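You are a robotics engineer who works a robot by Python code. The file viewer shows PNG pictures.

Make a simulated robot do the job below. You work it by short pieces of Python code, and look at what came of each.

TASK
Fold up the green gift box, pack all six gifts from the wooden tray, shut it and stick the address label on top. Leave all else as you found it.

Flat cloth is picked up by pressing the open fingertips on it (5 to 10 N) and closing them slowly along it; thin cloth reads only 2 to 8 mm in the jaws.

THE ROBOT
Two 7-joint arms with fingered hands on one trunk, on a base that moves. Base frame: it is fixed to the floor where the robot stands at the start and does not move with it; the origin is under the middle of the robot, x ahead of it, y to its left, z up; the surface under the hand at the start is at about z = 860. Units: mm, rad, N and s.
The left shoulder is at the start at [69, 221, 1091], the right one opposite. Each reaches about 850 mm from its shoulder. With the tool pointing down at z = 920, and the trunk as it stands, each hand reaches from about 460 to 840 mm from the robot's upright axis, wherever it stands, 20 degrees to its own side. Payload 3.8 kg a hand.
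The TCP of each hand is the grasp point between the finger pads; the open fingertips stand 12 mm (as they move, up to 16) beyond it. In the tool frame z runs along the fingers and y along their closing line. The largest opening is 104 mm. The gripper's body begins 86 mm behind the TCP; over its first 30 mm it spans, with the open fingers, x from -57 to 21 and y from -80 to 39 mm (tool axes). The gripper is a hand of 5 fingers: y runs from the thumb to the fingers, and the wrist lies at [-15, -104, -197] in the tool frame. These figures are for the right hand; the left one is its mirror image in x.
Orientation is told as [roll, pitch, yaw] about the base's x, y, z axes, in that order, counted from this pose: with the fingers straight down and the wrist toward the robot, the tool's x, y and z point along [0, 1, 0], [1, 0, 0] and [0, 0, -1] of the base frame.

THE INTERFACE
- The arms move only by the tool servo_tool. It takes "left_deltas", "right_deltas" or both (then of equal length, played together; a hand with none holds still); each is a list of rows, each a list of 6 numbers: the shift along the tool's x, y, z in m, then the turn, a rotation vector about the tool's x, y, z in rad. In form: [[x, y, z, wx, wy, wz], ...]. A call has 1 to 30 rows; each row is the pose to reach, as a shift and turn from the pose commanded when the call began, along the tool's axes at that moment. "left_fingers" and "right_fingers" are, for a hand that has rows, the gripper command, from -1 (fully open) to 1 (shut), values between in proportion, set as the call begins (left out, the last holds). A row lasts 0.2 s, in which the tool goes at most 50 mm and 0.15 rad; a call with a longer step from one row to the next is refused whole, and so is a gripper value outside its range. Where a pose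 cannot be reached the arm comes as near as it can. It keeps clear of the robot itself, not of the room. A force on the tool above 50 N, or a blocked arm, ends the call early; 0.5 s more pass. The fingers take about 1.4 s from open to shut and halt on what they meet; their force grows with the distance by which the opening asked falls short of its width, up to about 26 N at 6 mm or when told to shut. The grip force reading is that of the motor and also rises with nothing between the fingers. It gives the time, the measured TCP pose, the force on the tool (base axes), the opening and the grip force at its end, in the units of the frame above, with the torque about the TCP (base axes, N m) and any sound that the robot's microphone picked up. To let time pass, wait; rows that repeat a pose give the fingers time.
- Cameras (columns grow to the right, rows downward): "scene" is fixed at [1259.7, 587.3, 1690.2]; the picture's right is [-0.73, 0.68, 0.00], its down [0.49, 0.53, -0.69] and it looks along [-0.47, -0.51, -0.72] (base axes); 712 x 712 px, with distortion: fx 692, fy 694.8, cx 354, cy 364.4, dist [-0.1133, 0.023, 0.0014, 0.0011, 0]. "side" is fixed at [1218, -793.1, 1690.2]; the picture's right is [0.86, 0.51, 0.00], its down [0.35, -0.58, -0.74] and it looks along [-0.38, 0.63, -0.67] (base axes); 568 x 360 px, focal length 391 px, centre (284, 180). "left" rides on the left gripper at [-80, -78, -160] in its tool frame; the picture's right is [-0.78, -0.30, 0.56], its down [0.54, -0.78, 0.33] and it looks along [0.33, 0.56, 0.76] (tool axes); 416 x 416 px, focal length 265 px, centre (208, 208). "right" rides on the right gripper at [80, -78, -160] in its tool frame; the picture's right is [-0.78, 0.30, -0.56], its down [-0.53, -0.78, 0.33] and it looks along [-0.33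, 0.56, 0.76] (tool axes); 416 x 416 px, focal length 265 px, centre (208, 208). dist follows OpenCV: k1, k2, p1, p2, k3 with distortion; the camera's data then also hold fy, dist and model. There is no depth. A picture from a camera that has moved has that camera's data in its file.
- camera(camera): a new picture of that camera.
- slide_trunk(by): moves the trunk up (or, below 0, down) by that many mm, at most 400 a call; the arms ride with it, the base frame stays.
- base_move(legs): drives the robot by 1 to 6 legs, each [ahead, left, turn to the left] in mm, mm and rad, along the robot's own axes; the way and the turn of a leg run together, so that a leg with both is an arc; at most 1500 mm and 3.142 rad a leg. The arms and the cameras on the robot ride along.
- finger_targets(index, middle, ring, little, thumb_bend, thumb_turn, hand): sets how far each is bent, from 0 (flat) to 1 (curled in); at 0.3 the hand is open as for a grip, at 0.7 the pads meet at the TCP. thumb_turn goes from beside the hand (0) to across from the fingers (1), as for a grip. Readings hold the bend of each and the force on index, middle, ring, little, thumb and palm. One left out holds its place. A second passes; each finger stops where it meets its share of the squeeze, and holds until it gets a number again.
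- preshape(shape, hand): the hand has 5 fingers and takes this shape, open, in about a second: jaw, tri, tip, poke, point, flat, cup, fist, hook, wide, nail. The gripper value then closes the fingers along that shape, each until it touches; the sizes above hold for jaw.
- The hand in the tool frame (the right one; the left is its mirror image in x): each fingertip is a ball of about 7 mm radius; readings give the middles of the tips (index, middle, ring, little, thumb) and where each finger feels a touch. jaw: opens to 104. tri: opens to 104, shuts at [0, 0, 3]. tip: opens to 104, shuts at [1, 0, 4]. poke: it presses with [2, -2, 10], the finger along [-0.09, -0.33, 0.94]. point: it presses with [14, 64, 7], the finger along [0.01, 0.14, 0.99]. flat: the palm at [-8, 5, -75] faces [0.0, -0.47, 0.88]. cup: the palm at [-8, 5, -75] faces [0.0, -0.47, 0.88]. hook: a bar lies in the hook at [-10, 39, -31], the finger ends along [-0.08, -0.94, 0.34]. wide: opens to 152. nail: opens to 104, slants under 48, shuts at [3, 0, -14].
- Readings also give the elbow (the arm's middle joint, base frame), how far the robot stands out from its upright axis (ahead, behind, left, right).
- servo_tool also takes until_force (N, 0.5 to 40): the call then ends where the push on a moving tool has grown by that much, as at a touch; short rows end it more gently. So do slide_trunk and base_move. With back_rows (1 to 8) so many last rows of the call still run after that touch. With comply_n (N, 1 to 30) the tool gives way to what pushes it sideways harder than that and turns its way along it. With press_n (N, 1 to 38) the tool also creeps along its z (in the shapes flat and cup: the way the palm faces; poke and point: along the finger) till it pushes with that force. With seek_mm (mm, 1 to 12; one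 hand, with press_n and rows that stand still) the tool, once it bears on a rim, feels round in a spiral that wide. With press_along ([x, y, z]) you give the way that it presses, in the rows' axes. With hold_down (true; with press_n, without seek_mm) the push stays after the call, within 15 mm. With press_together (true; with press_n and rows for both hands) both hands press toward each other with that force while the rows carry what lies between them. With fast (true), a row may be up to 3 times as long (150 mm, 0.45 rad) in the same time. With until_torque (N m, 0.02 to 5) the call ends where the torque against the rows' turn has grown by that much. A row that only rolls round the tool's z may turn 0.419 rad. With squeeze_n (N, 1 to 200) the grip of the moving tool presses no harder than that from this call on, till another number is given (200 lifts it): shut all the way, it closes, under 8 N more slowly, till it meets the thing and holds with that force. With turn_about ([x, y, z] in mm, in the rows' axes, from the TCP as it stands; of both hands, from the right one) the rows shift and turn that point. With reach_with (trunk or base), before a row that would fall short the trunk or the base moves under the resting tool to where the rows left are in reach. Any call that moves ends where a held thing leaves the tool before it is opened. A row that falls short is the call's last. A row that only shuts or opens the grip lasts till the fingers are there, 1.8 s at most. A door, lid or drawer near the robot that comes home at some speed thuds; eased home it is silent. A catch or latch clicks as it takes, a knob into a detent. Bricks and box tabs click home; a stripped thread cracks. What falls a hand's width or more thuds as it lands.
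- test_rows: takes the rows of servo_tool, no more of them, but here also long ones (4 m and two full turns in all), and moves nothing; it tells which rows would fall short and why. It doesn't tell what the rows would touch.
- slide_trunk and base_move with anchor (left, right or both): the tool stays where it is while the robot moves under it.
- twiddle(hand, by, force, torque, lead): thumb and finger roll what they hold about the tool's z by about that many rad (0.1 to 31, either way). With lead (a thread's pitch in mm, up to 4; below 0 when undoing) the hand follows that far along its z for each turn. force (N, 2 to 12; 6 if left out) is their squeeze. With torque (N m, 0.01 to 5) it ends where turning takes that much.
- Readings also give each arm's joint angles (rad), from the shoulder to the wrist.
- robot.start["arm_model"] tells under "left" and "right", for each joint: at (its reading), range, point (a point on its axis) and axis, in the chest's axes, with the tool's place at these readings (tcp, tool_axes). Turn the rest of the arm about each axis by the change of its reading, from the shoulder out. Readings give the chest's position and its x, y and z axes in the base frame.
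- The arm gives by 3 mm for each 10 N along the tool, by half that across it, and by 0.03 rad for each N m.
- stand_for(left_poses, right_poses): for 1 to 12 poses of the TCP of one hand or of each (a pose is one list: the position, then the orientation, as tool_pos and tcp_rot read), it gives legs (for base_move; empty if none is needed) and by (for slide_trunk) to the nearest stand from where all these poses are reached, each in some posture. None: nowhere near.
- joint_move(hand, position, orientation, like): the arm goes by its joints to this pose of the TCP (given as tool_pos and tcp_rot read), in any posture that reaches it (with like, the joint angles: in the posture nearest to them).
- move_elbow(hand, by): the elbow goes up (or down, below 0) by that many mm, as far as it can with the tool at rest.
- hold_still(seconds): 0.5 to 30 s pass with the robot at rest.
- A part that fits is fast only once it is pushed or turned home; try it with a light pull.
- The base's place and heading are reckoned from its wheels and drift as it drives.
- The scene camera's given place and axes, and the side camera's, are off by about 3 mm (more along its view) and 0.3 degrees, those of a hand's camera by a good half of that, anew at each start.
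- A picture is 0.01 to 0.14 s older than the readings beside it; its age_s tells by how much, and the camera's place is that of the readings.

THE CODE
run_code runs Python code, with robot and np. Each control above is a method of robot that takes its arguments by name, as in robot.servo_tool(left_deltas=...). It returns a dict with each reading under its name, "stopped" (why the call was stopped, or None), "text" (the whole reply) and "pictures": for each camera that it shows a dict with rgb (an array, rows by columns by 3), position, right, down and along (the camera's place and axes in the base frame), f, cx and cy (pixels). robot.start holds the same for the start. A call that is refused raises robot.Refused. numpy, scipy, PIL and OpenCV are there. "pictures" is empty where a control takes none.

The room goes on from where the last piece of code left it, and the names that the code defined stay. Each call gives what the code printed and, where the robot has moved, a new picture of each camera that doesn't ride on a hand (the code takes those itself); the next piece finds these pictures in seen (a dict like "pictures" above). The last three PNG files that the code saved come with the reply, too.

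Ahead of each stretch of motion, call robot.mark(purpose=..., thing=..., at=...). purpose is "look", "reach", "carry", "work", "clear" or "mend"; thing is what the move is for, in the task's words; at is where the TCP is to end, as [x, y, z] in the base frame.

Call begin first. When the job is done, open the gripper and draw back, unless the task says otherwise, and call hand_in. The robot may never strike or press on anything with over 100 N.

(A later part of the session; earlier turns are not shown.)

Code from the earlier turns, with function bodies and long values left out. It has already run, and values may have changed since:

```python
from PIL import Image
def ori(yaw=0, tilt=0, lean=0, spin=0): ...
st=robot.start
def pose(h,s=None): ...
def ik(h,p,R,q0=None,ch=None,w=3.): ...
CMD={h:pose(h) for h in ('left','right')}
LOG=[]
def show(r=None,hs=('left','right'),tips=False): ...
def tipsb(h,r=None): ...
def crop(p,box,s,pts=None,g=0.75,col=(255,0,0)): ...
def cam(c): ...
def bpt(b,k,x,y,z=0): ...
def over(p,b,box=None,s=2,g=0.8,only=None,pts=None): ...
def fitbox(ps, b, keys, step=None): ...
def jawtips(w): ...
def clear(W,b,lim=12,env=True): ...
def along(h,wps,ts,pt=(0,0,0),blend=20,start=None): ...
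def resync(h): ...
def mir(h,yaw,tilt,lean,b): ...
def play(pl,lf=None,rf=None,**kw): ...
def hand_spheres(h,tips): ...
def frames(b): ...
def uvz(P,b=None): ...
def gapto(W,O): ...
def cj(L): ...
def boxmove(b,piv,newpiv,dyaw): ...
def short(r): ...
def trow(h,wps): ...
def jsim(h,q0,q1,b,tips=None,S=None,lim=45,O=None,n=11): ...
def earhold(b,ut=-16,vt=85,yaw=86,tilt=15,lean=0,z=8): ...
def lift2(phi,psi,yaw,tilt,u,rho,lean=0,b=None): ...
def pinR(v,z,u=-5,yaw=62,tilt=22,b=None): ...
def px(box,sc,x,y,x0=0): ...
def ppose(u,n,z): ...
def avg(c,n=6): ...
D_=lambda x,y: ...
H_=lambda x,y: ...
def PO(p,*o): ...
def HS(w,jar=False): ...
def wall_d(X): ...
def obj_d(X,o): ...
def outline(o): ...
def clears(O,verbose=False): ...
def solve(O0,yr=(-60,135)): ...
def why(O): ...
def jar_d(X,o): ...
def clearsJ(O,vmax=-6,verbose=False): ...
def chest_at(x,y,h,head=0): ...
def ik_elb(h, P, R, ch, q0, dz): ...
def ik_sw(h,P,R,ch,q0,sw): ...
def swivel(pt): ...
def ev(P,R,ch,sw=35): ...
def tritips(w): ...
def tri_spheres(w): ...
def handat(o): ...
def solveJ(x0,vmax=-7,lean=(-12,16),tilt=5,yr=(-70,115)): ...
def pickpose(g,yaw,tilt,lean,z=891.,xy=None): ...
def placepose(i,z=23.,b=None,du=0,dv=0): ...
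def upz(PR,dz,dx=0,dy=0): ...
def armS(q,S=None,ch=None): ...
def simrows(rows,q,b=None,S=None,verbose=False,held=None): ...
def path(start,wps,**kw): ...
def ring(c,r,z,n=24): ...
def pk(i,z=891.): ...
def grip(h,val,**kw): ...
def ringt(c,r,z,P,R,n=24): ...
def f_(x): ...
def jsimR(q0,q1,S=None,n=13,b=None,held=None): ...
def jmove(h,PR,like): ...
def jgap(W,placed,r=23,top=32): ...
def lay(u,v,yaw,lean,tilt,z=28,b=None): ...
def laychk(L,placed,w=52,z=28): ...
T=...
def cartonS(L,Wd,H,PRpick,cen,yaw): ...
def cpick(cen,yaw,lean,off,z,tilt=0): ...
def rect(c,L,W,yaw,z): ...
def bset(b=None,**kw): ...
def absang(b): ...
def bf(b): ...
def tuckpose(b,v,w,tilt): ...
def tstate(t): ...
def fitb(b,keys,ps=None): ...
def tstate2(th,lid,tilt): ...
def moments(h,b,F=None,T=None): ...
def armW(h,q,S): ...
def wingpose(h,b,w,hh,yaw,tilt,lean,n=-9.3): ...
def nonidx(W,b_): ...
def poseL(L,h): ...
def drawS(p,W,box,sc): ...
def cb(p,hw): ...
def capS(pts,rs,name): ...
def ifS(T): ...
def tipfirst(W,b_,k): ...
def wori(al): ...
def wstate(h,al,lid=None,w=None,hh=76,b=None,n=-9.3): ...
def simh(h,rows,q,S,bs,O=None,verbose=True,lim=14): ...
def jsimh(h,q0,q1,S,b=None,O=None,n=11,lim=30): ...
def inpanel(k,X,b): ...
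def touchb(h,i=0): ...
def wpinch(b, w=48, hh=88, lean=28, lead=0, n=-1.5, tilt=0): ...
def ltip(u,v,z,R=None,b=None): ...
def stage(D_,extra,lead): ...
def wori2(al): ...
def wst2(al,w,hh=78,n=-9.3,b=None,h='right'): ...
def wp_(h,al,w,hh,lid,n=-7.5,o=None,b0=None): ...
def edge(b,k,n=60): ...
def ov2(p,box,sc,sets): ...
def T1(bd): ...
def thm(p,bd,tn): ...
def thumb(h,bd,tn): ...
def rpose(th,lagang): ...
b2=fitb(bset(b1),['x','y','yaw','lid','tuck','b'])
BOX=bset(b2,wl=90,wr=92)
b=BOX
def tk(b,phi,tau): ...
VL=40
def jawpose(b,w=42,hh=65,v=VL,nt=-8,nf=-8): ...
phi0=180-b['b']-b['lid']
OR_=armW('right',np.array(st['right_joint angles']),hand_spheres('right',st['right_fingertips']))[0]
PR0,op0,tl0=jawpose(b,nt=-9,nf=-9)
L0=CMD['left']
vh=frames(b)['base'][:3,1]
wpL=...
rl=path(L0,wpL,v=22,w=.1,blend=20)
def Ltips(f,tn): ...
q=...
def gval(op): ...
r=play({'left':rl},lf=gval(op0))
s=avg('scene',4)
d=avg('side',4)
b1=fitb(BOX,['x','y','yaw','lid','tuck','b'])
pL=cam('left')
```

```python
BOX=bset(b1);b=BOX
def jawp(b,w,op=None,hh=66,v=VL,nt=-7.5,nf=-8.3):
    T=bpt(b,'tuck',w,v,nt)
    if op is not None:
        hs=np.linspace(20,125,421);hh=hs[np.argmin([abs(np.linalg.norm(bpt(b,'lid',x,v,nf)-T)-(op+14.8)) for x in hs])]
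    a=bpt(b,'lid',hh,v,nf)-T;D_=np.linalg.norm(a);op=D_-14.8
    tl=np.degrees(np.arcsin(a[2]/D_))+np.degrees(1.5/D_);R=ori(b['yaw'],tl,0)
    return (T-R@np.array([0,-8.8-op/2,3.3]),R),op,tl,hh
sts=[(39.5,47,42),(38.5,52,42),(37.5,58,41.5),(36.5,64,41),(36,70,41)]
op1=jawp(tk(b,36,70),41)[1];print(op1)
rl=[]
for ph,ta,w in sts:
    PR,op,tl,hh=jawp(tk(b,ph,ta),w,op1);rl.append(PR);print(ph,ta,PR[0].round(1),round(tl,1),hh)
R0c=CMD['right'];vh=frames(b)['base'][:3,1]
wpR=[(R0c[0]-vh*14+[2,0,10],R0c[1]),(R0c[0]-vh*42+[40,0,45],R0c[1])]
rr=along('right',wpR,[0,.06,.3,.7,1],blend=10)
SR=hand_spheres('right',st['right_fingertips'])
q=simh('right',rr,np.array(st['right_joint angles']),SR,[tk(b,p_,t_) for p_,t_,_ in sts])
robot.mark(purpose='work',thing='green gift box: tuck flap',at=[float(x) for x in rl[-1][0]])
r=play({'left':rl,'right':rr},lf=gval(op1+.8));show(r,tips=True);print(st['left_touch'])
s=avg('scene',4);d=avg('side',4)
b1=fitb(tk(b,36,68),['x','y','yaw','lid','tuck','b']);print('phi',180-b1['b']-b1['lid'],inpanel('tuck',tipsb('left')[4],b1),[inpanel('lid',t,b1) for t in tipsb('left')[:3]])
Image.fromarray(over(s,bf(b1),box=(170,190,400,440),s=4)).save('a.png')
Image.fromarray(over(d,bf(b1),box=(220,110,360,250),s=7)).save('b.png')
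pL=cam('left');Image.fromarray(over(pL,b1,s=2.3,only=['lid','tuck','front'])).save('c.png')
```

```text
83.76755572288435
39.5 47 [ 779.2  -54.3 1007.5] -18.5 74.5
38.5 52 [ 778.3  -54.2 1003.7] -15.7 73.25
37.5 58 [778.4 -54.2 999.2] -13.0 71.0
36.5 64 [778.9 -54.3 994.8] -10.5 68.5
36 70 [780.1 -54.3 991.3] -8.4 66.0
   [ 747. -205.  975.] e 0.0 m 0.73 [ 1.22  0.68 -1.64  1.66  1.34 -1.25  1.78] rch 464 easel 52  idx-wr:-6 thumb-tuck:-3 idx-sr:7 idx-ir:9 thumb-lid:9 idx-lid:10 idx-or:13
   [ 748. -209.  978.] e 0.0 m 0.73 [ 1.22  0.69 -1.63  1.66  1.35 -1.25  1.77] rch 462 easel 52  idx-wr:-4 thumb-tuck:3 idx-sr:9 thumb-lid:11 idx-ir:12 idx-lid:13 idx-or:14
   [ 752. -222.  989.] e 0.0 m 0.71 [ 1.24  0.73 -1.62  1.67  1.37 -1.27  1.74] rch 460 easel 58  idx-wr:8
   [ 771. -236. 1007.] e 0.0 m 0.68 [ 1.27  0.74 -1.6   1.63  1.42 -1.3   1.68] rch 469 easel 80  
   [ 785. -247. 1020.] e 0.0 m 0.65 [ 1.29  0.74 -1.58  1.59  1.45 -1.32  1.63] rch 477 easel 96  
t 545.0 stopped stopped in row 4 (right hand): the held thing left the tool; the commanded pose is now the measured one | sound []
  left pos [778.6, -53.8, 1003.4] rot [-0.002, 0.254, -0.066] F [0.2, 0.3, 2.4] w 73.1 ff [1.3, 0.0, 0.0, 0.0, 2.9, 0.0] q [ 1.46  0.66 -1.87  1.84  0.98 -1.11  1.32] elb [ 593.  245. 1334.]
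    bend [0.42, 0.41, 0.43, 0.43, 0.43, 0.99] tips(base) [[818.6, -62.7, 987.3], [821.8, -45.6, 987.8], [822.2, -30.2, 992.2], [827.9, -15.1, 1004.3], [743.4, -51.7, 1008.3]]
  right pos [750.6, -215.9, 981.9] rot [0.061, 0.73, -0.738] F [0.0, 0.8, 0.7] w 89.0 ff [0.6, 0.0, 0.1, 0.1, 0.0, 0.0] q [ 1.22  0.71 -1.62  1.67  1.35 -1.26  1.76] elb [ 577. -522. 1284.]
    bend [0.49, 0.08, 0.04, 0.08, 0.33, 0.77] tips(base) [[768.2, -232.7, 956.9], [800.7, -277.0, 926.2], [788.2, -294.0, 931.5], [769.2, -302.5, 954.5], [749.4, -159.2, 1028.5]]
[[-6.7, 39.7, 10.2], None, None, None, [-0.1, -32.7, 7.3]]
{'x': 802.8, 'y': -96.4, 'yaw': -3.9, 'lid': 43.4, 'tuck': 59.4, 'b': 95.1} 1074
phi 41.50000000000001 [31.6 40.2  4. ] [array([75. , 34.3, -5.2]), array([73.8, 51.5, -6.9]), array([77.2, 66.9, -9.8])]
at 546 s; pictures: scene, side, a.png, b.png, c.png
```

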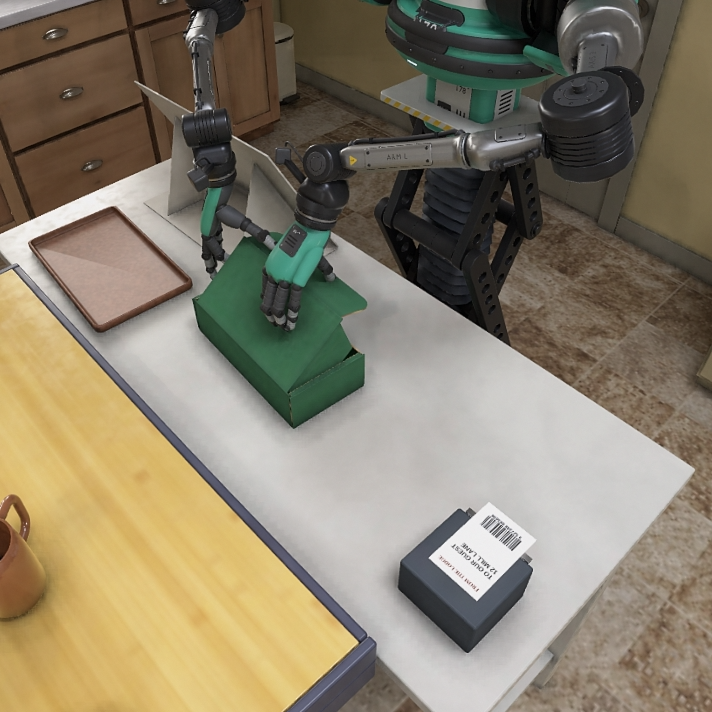

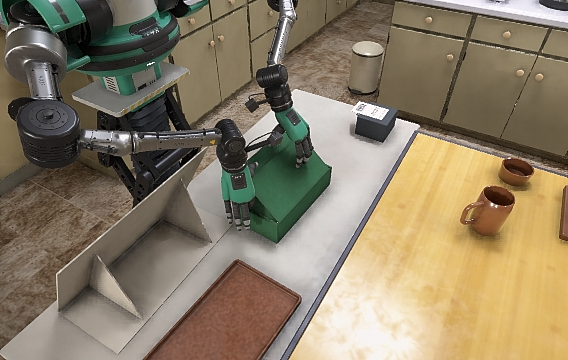

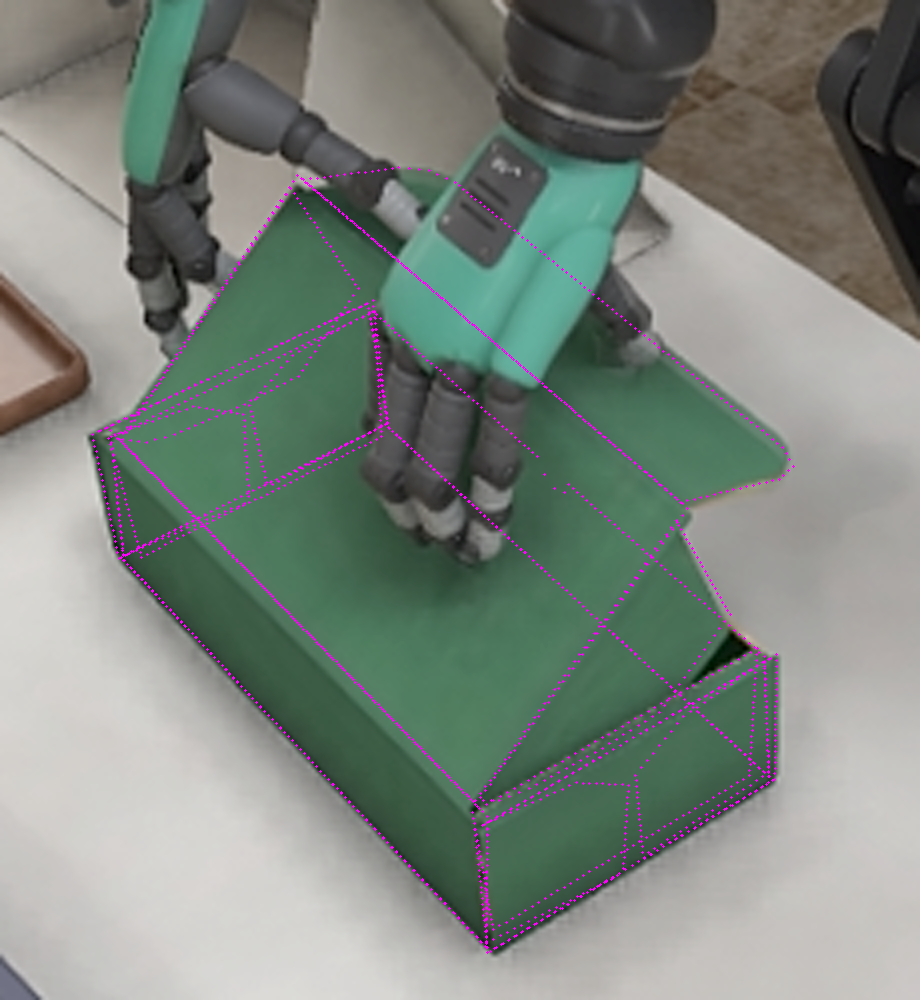

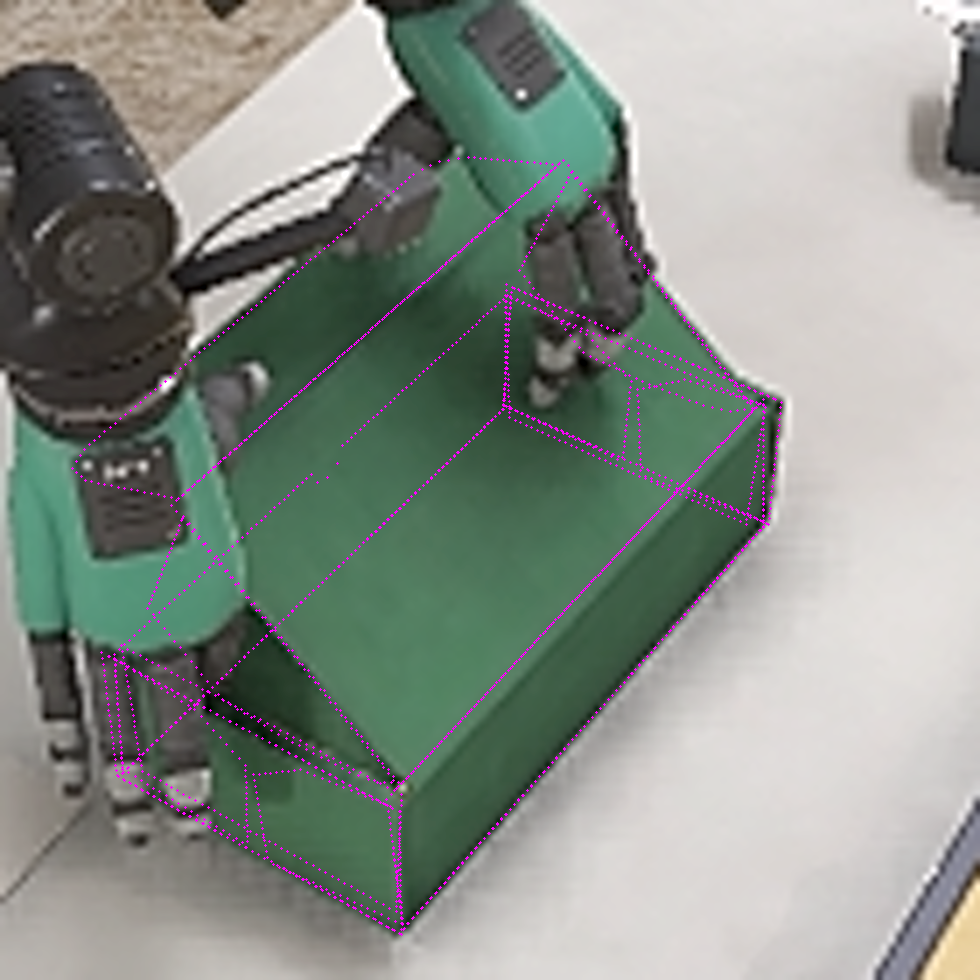

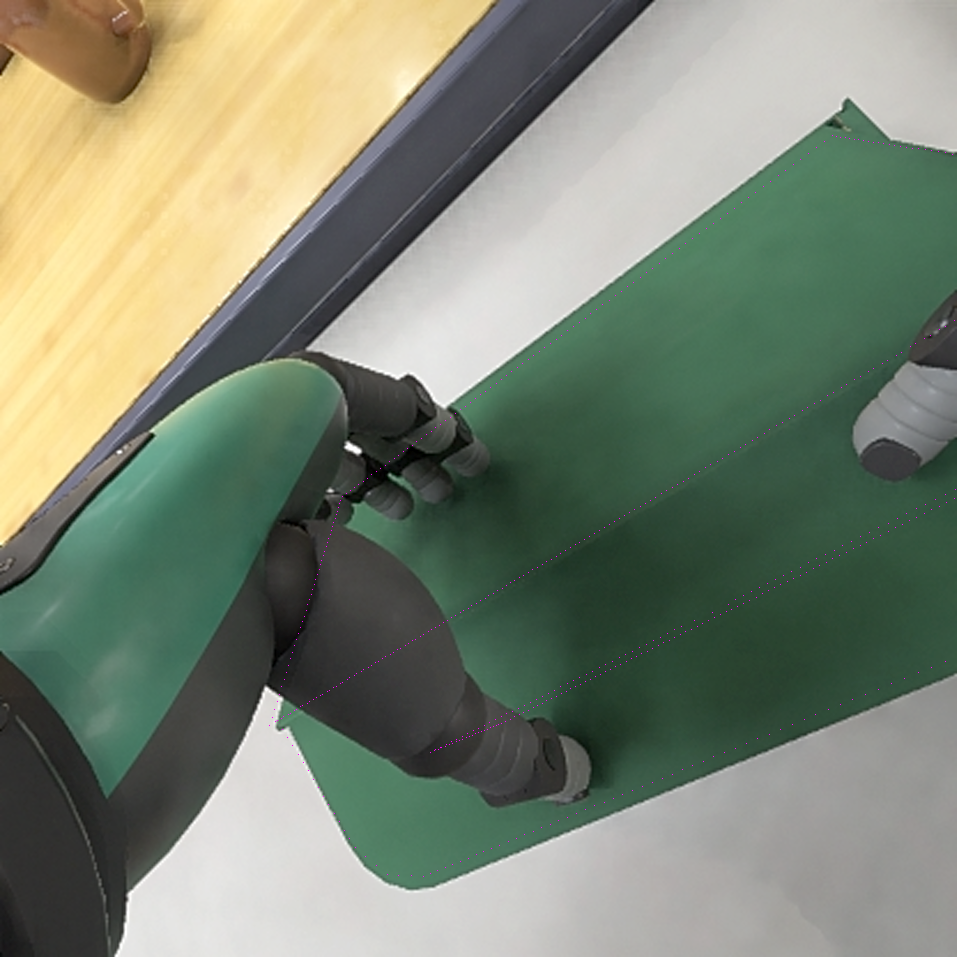

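```python
def nowtips(h):
    r=robot.test_rows(**{h+'_deltas':[[0,0,0,0,0,0]]});return np.array(eval(r['text'].split('(base frame):')[1].strip().split('\n')[0]))
print(nowtips('left'),tipsb('left').round());print(nowtips('right'),tipsb('right').round())
print({k:LOG[-1][k] for k in LOG[-1] if k.startswith('left')})
pL=cam('left');print(pL['position'],pose('left')[0]+pose('left')[1]@[-80,-78,-160])
Image.fromarray(crop(pL,(0,0,416,416),2.3,pts=tipsb('left'))).save('c.png')
```

```text
[[ 825.  -62.  986.]
 [ 826.  -45.  987.]
 [ 828.  -29.  990.]
 [ 834.  -13. 1005.]
 [ 725.  -50. 1014.]] [[ 819.  -63.  987.]
 [ 822.  -46.  988.]
 [ 822.  -30.  992.]
 [ 828.  -15. 1004.]
 [ 743.  -52. 1008.]]
[[ 766. -232.  957.]
 [ 798. -276.  926.]
 [ 786. -294.  932.]
 [ 766. -302.  955.]
 [ 748. -159. 1029.]] [[ 768. -233.  957.]
 [ 801. -277.  926.]
 [ 788. -294.  932.]
 [ 769. -303.  954.]
 [ 749. -159. 1029.]]
{'left_tool_pos': [778.6, -53.8, 1003.4], 'left_tcp_rot': [-0.002, 0.254, -0.066], 'left_ft_force': [0.2, 0.3, 2.4], 'left_ft_torque': [-0.04, 0.05, 0.01], 'left_grip_width': 73.1, 'left_grip_force': 5.0, 'left_shape': 'jaw', 'left_bend': [0.42, 0.41, 0.43, 0.43, 0.43, 0.99], 'left_finger forces': [1.3, 0.0, 0.0, 0.0, 2.9, 0.0], 'left_fingertips': [[-6.2, 43.2, 5.4], [11.0, 45.1, 4.4], [26.4, 43.4, 0.2], [41.8, 44.9, -12.7], [-0.2, -35.4, 4.1]], 'left_touch': [[-6.7, 39.7, 10.2], None, None, None, [-0.1, -32.7, 7.3]], 'left_joint angles': [1.464, 0.663, -1.874, 1.841, 0.981, -1.108, 1.318], 'left_elbow': [593.2, 245.0, 1333.7], "left joints allow a turn about the tool's z of": [2.618, -2.443]}
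[ 737.11 -127.73 1177.24] [ 738.17 -130.98 1178.02]
at 546 s; pictures: scene, side, c.png
```

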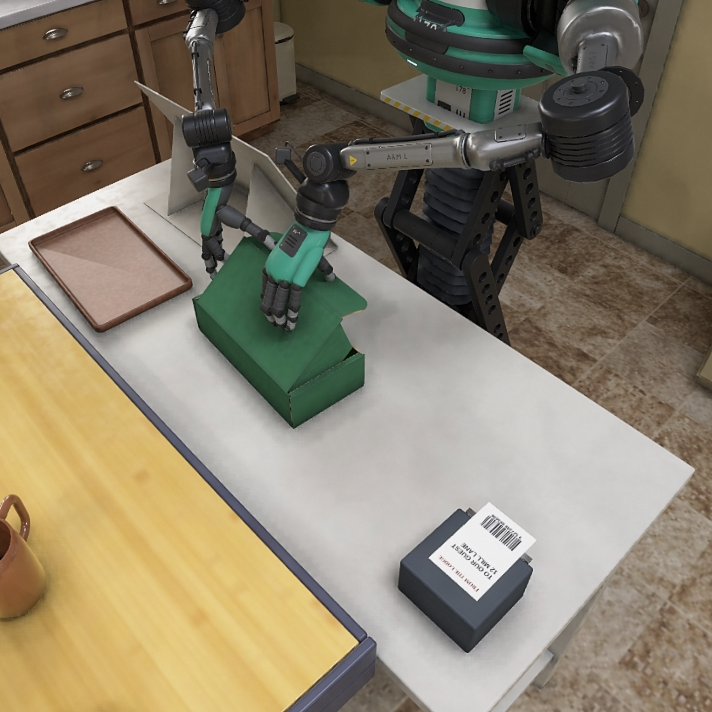

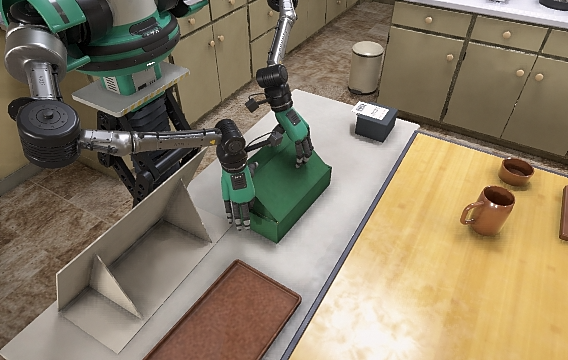

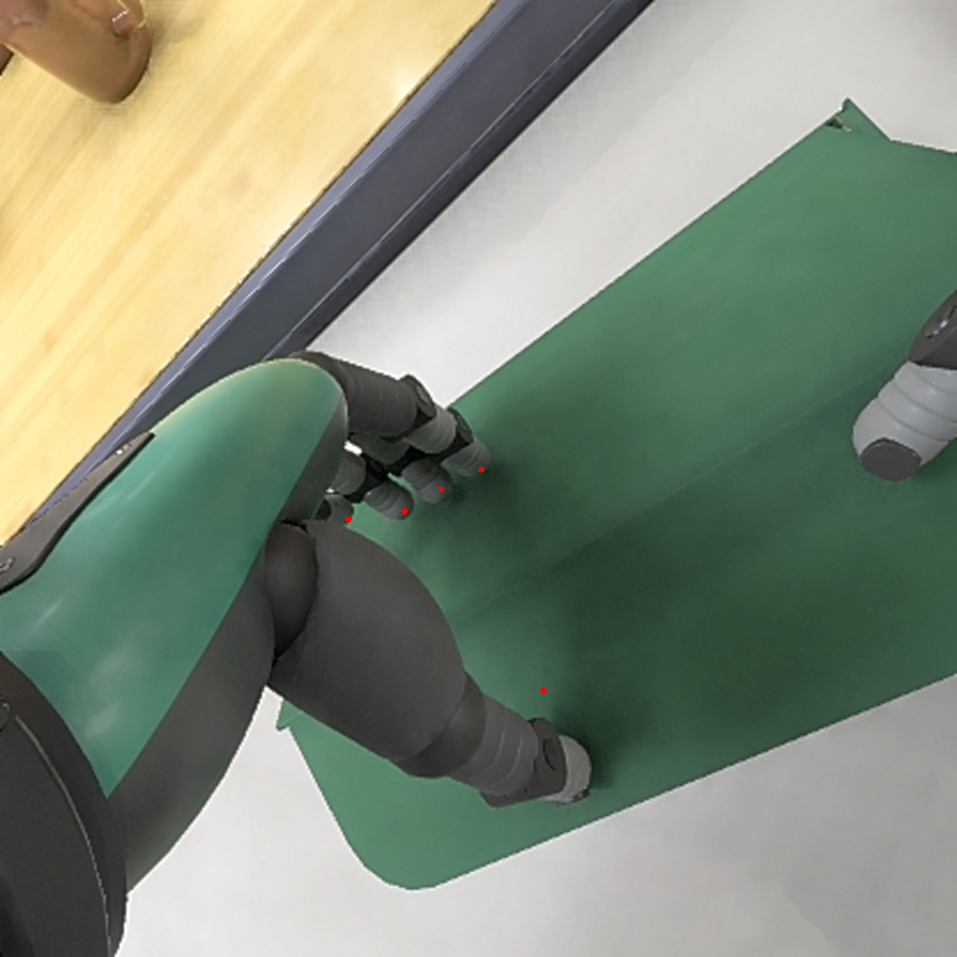

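```python
def shf(p): q=dict(p);q['position']=np.array(p['position'],float)+[3.0,.2,0];return q
def fit3(b,keys,extra=()): return fitbox([shf(s),shf(d),*extra],b,keys)
s=avg('scene',4);d=avg('side',4);pL=avg('left',3);pR=avg('right',3)
b1=fit3(bset(lid=49,tuck=55,b=92),['x','y','yaw','lid','tuck'],[pL,pR])
b2=fit3(b1,['lid','tuck','b'],[pL,pR])
T=nowtips('left');print('phi',180-b2['b']-b2['lid'],inpanel('tuck',T[4],b2),[inpanel('lid',t,b2) for t in T[:3]])
Image.fromarray(over(pL,b2,s=2.3,only=['lid','tuck','front'])).save('c.png')
Image.fromarray(over(pR,b2,s=2.3,only=['lid','tuck','front','sr','wr'])).save('b.png')
Image.fromarray(over(shf(s),b2,box=(270,270,390,440),s=6)).save('a.png')
```

```text
Traceback (most recent call last):
  File "code441", line 5, in <module>
    b1=fit3(bset(lid=49,tuck=55,b=92),['x','y','yaw','lid','tuck'],[pL,pR])
            ~~~~^^^^^^^^^^^^^^^^^^^^^
  File "code375", line 3, in bset
    def bset(b=None,**kw): return dict(b or BOX,**kw)
                                  ~~~~^^^^^^^^^^^^^^^
TypeError: 'int' object is not iterable
at 546 s; pictures: none, as the robot has not moved
```

```python
b1=fit3(dict(BOX,lid=49,tuck=55,b=92),['x','y','yaw','lid','tuck'],[pL,pR])
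b2=fit3(b1,['lid','tuck','b'],[pL,pR])
T=nowtips('left');print('phi',180-b2['b']-b2['lid'],inpanel('tuck',T[4],b2),[inpanel('lid',t,b2) for t in T[:3]])
Image.fromarray(over(pL,b2,s=2.3,only=['lid','tuck','front'])).save('c.png')
Image.fromarray(over(pR,b2,s=2.3,only=['lid','tuck','front','sr','wr'])).save('b.png')
Image.fromarray(over(shf(s),b2,box=(270,270,390,440),s=6)).save('a.png')
```

```text
{'x': 806.7, 'y': -96.7, 'yaw': -3.6, 'lid': 50.7, 'tuck': 49.7} 4461
{'lid': 50.7, 'tuck': 49.6, 'b': 92.0} 4495
phi 37.3 [44.8 41.5 -9.2] [array([ 72.1,  35.8, -10.5]), array([ 72.7,  52.8, -11.3]), array([ 73.7,  68.9, -14.3])]
at 546 s; pictures: scene, side, c.png, b.png, a.png
```

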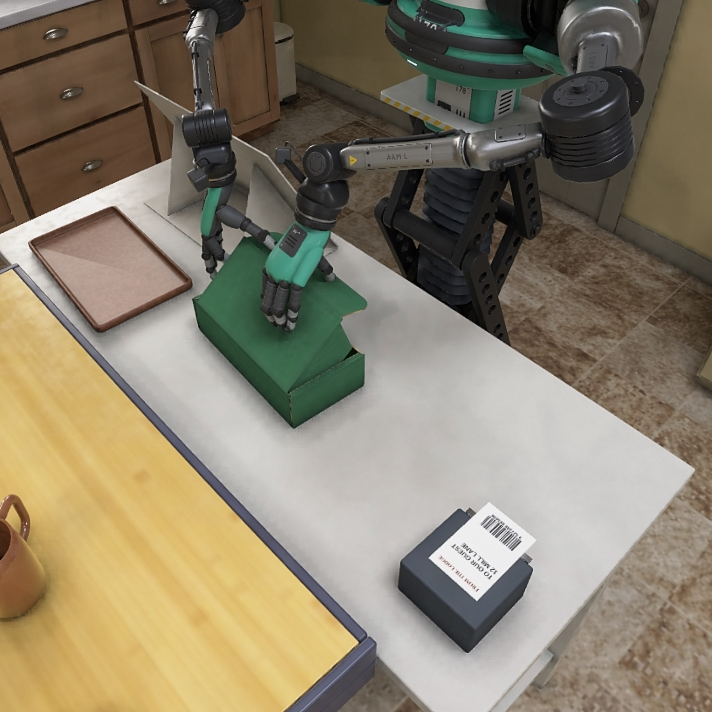

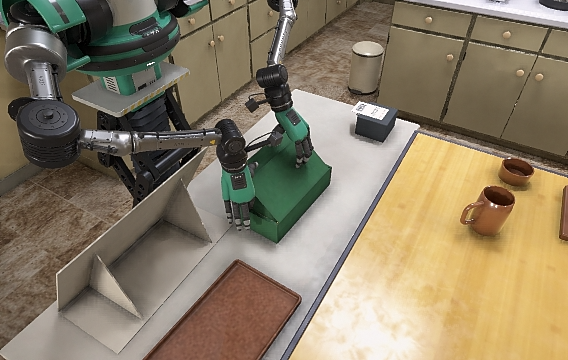

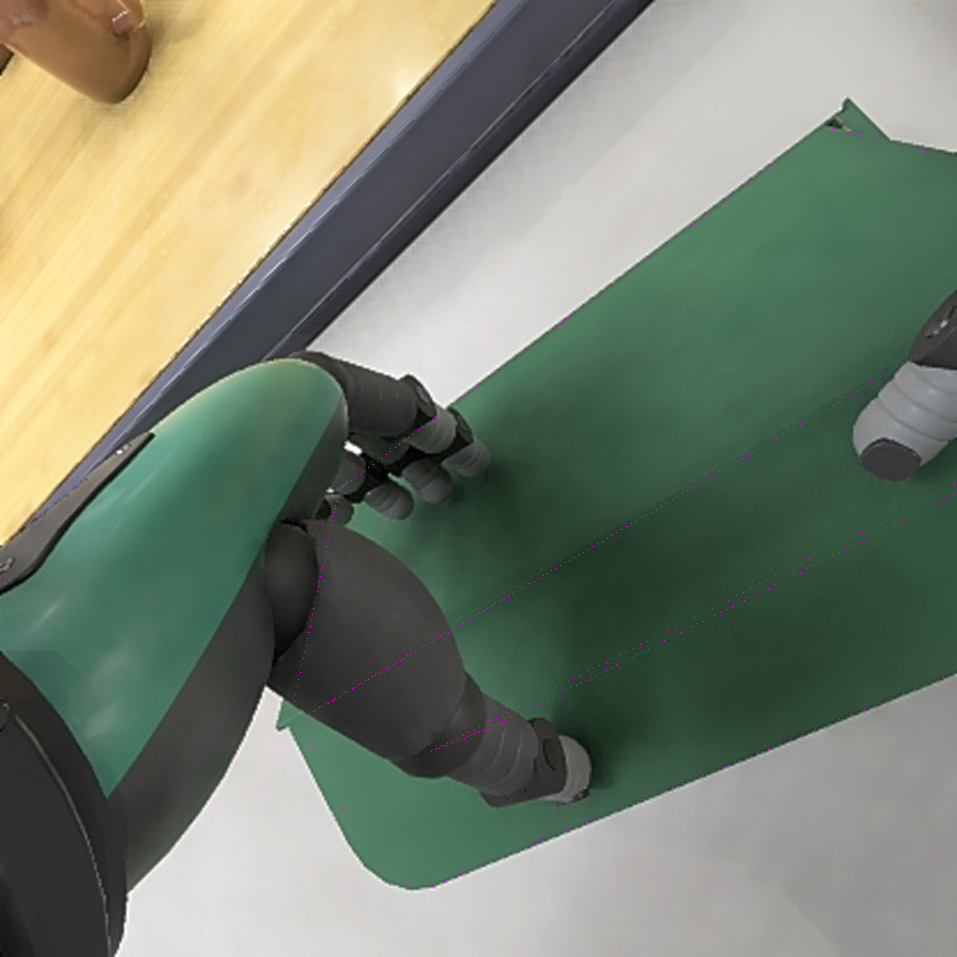

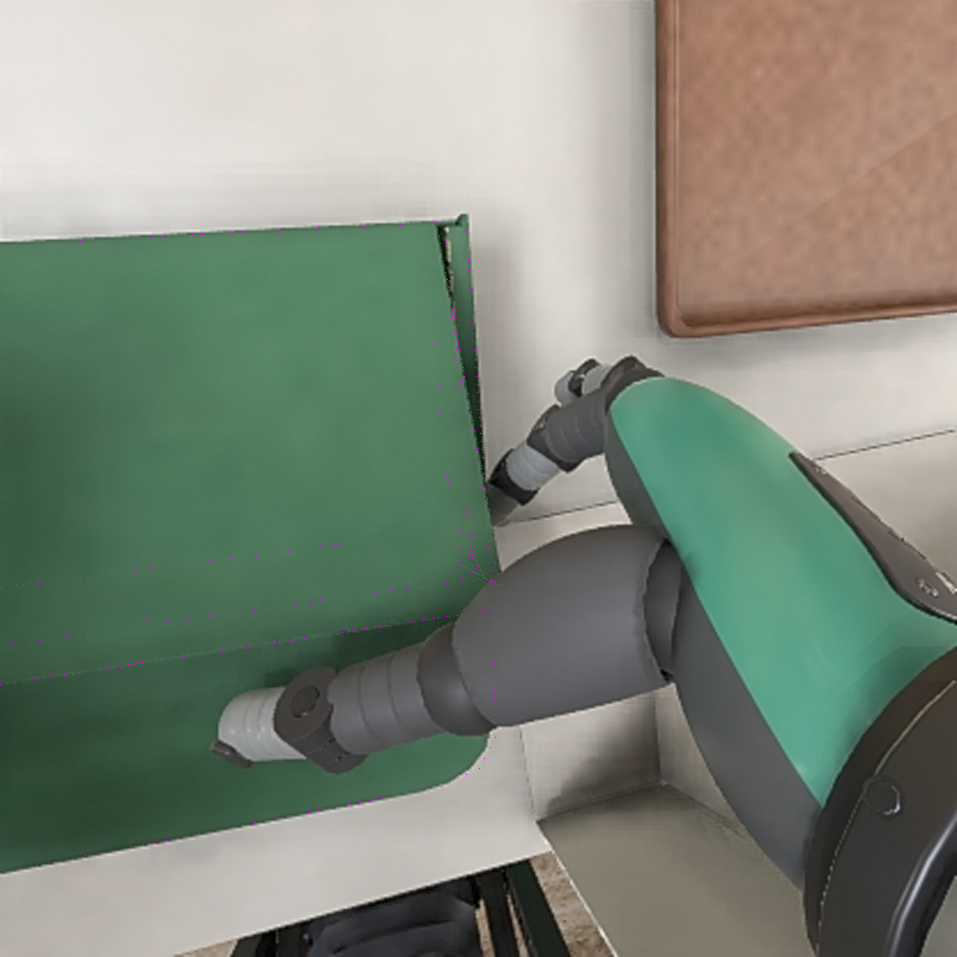

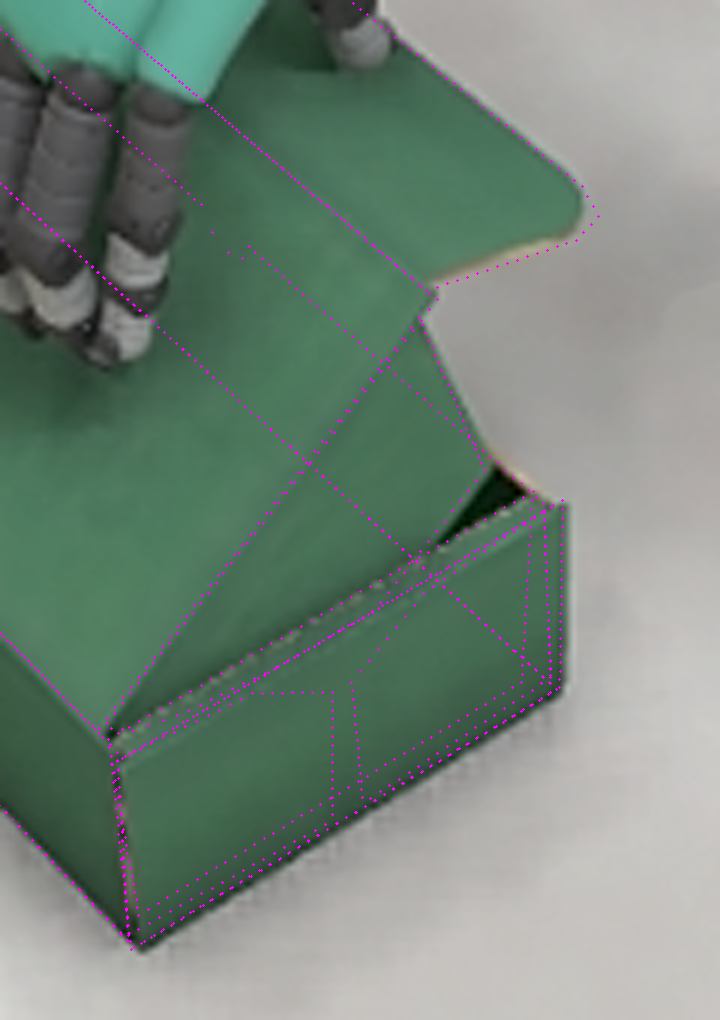

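```python
BOX=dict(b2,lid=50,tuck=51);b=BOX
print(resync('left'),resync('right'))
for ph,ta in((38,51),(36,75),(34.5,92),(33,106)):
    PR,op,tl,hh=jawp(tk(b,ph,ta),44-(ta-51)*.06,None,hh=70,nf=-7.5);print(ph,ta,PR[0].round(1),round(op,1),round(tl,1),uvz(bpt(tk(b,ph,ta),'tuck',65,0,0)))
print(CMD['left'][0])
rl=[jawp(tk(b,ph,ta),44-(ta-51)*.06,None,hh=70,nf=-7.5)[0] for ph,ta in((37.5,58),(36.8,66),(36.2,73),(36,75))]
opA=jawp(tk(b,36,75),42.5,None,hh=70,nf=-7.5)[1]
R0c=CMD['right']
rr=along('right',[(R0c[0]-vh*8+[2,0,8],R0c[1]),(np.array([790,-252,1022.]),R0c[1])],[.15,.45,.8,1],blend=8)
robot.mark(purpose='work',thing='green gift box: tuck flap',at=[float(x) for x in rl[-1][0]])
r=play({'left':rl,'right':rr},lf=gval(opA+1),squeeze_n=9);show(r,tips=True);print(st['left_touch'],st['left_fingertips'],st['left_grip_force'])
s=avg('scene',4);d=avg('side',4);pL=avg('left',3);pR=avg('right',3)
b1=fit3(tk(b,36,72),['x','y','yaw','lid','tuck'],[pL,pR])
T=nowtips('left');print(T,'phi',180-b1['b']-b1['lid'],inpanel('tuck',T[4],b1),[inpanel('lid',t,b1) for t in T[:3]])
Image.fromarray(over(pL,b1,s=2.3,only=['lid','tuck','front'])).save('c.png')
Image.fromarray(over(shf(d),b1,box=(220,110,360,250),s=7)).save('b.png')
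Image.fromarray(over(shf(s),b1,box=(270,270,390,440),s=6)).save('a.png')
```

```text
[0.8 1.3 0.4] [-2.3  0.5  0.3]
38 51 [ 778.8  -54.9 1001.6] 88.6 -16.2 [[-101.1    0.   138.2]]
36 75 [779.3 -54.9 990.1] 78.9 -5.2 [[-91.1   0.  108.2]]
34.5 92 [781.7 -55.  983.1] 70.0 2.0 [[-77.5   0.   91.5]]
33 106 [784.5 -55.2 978.2] 61.7 7.7 [[-63.5   0.   81.2]]
[ 779.44  -52.53 1003.8 ]
t 547.8 stopped stopped in row 4 (left hand): the held thing left the tool; the commanded pose is now the measured one | sound []
  left pos [776.8, -56.0, 990.8] rot [0.003, 0.094, -0.065] F [-2.3, 1.0, 2.8] w 78.7 ff [0.1, 0.1, 0.0, 0.1, 2.6, 0.0] q [ 1.42  0.69 -1.91  1.93  0.69 -1.1   1.5 ] elb [ 592.  252. 1321.]
    bend [0.4, 0.4, 0.4, 0.41, 0.4, 0.99] tips(base) [[821.6, -65.2, 982.5], [822.5, -47.7, 982.5], [823.7, -32.4, 986.9], [826.4, -17.6, 999.4], [728.3, -51.5, 993.1]]
  right pos [792.5, -252.1, 1020.8] rot [0.065, 0.731, -0.738] F [-0.3, -0.9, -0.8] w 89.0 ff [0.0, 0.0, 0.0, 0.0, 0.0, 0.0] q [ 1.28  0.74 -1.56  1.56  1.44 -1.34  1.61] elb [ 575. -530. 1300.]
    bend [0.49, 0.08, 0.04, 0.08, 0.33, 0.77] tips(base) [[809.4, -267.1, 995.2], [842.5, -313.2, 965.0], [829.9, -330.2, 970.2], [810.9, -338.7, 993.1], [791.4, -195.5, 1067.6]]
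[None, None, None, None, [0.7, -45.1, 6.8]] [[-6.3, 45.9, 4.0], [11.2, 45.6, 4.1], [26.6, 45.4, -0.3], [41.6, 46.0, -12.9], [1.3, -48.7, 2.3]] 0.1
{'x': 805.5, 'y': -97.1, 'yaw': -3.8, 'lid': 52.9, 'tuck': 70.4} 3003
[[823. -65. 981.]
 [824. -48. 981.]
 [826. -32. 985.]
 [828. -17. 999.]
 [729. -52. 992.]] phi 35.1 [41.3 39.9 -6.6] [array([69.3, 33.2, -8.8]), array([69.4, 50.2, -8.7]), array([ 71. ,  66.3, -12.5])]
at 548 s; pictures: scene, side, c.png, b.png, a.png
```

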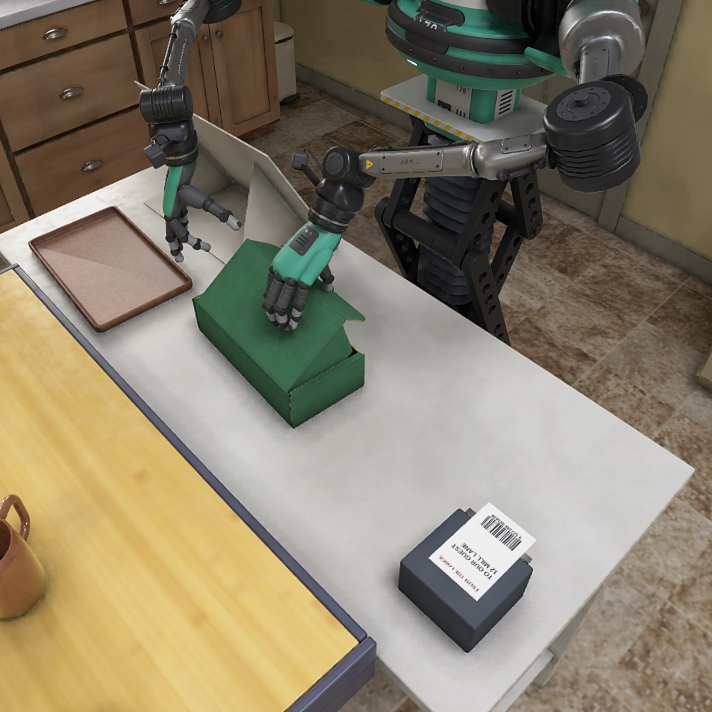

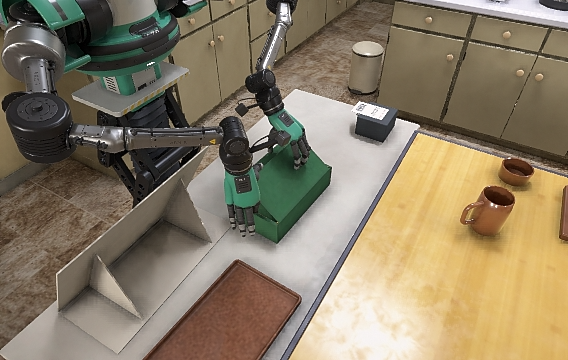

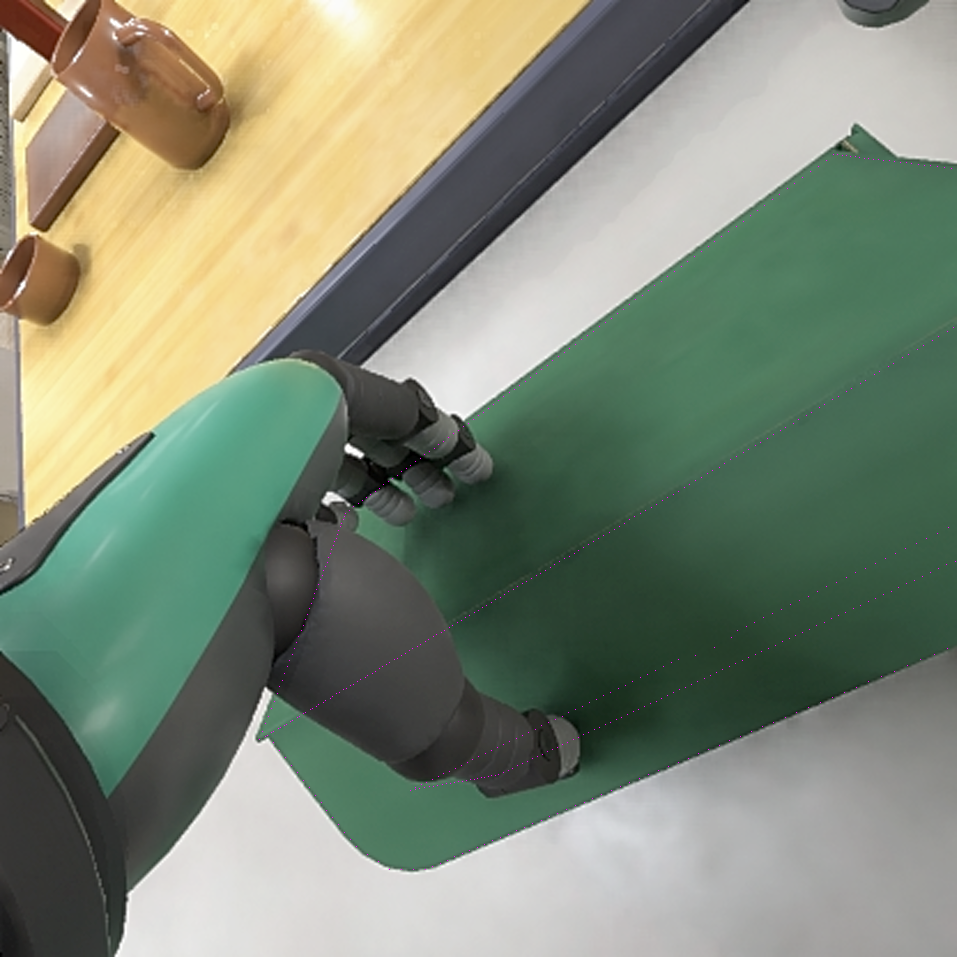

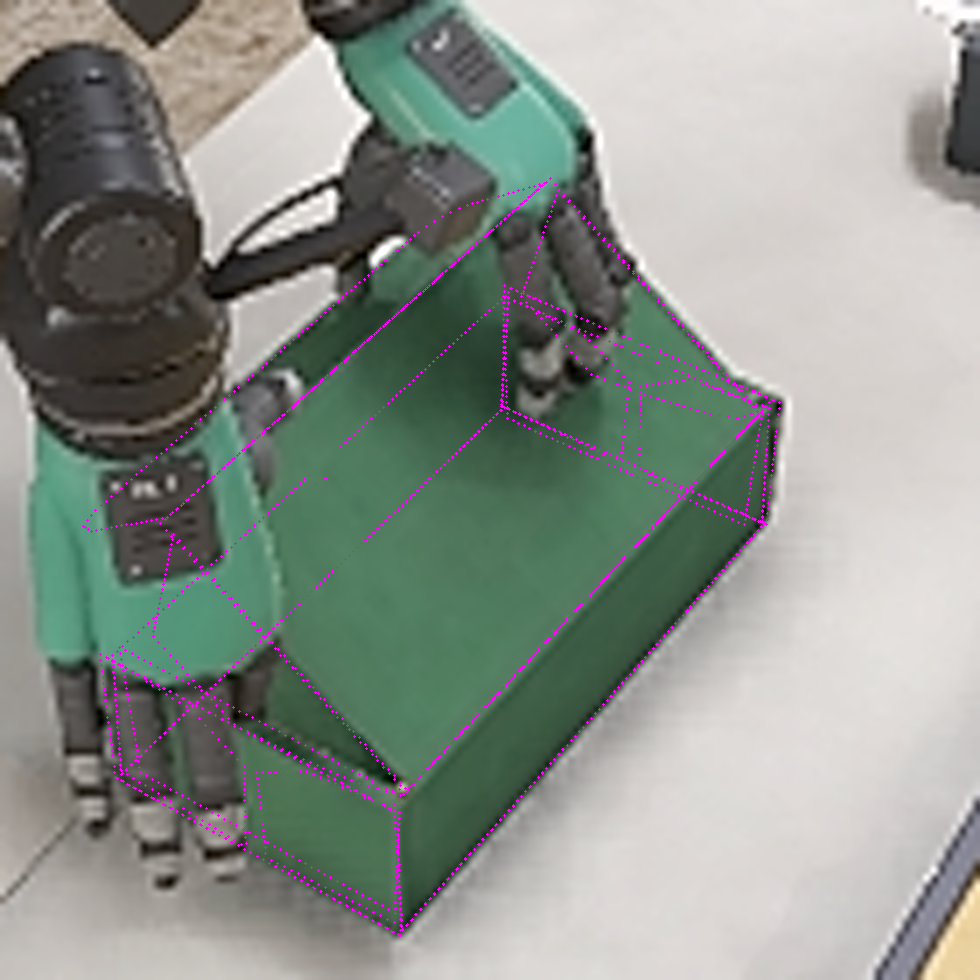

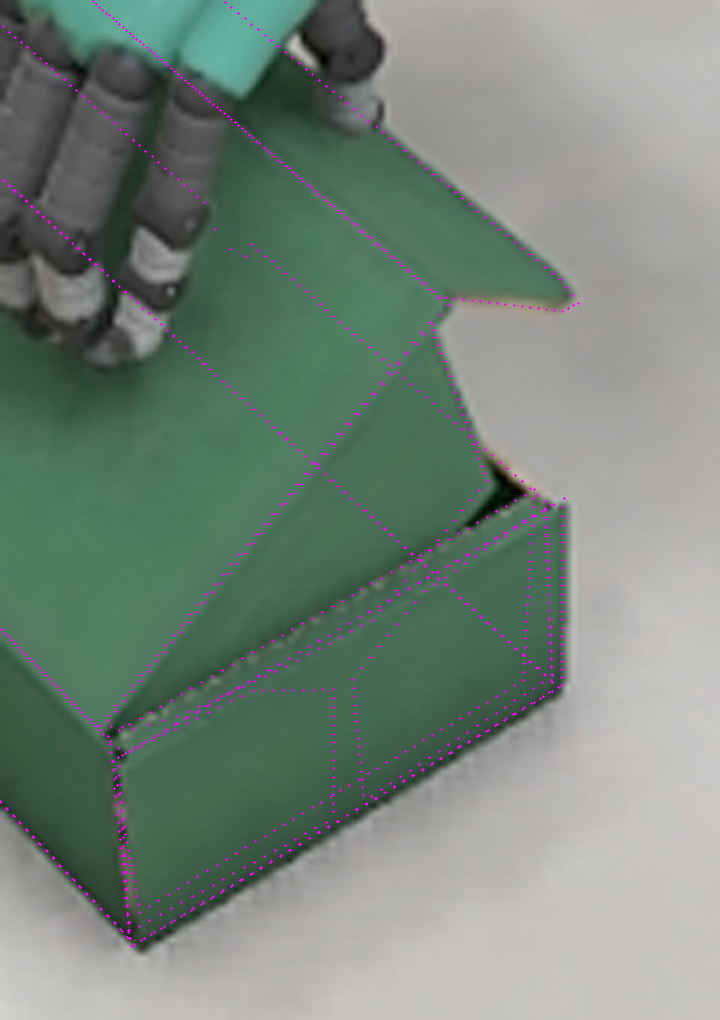

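```python
BOX=dict(b1);b=BOX
print(resync('left'),CMD['left'][0])
rl=[jawp(tk(b,ph,ta),w_,None,hh=69,nt=-6.5,nf=nf_)[0] for ph,ta,w_,nf_ in((34.6,79,41.5,-6.5),(34,88,41,-6),(33.6,93,41,-6))]
opB=jawp(tk(b,33.6,93),41,None,hh=69,nt=-6.5,nf=-6)[1];print(opB,[x[0].round(1) for x in rl])
robot.mark(purpose='work',thing='green gift box: tuck flap',at=[float(x) for x in rl[-1][0]])
r=play({'left':rl},lf=gval(opB+2),squeeze_n=8);show(r,hs=('left',),tips=True);print(st['left_touch'],st['left_fingertips'],st['left_grip_force'])
def looktuck(ph,ta,keys=('x','y','yaw','lid','tuck')):
    global s,d,pL,pR
    s=avg('scene',4);d=avg('side',4);pL=avg('left',3);pR=avg('right',3)
    b1=fit3(tk(BOX,ph,ta),list(keys),[pL,pR])
    T=nowtips('left');print(T[[0,4]].tolist(),'phi',180-b1['b']-b1['lid'],inpanel('tuck',T[4],b1),[inpanel('lid',t,b1) for t in T[:3]],'edge',uvz(bpt(b1,'tuck',65,0,0),b1))
    Image.fromarray(over(pL,b1,s=2.3,only=['lid','tuck','front'])).save('c.png')
    Image.fromarray(over(pR,b1,s=2.3,only=['lid','tuck','front'])).save('b.png')
    Image.fromarray(over(shf(s),b1,box=(270,270,390,440),s=6)).save('a.png')
    return b1
b1=looktuck(33.6,90)
```

```text
[ 1.5  0.1 -1.3] [778.31 -55.91 989.52]
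68.30751235742186 [array([778.5, -55.2, 985.8]), array([779.9, -55.3, 982.3]), array([780.8, -55.4, 980.5])]
t 548.9 stopped None | sound []
  left pos [780.5, -55.6, 982.8] rot [0.0, -0.04, -0.07] F [-1.5, 1.5, 3.0] w 75.0 ff [0.0, 1.0, 0.0, 0.1, 3.9, 0.0] q [ 1.36  0.7  -1.93  1.98  0.45 -1.11  1.62] elb [ 583.  256. 1311.]
    bend [0.43, 0.43, 0.46, 0.46, 0.4, 0.99] tips(base) [[822.5, -64.7, 980.6], [823.6, -47.6, 980.8], [820.4, -32.0, 984.1], [824.4, -17.5, 996.8], [736.4, -51.3, 976.8]]
[None, [14.5, 41.3, 12.1], None, None, [1.1, -40.5, 7.7]] [[-6.1, 42.4, 3.9], [11.0, 42.3, 3.7], [26.3, 38.2, 0.2], [41.1, 41.7, -12.3], [1.2, -44.5, 4.2]] 4.8
{'x': 814.2, 'y': -100.1, 'yaw': -6.0, 'lid': 58.7, 'tuck': 71.6} 2173
[[822.0, -64.0, 978.0], [736.0, -51.0, 975.0]] phi 29.299999999999997 [41.3 40.7 -5.1] [array([76.5, 36.7, -7.6]), array([76.3, 53.8, -7.7]), array([83.2, 69.3, -8.4])] edge [[-97.   -0.   92.3]]
at 549 s; pictures: scene, side, c.png, b.png, a.png
```

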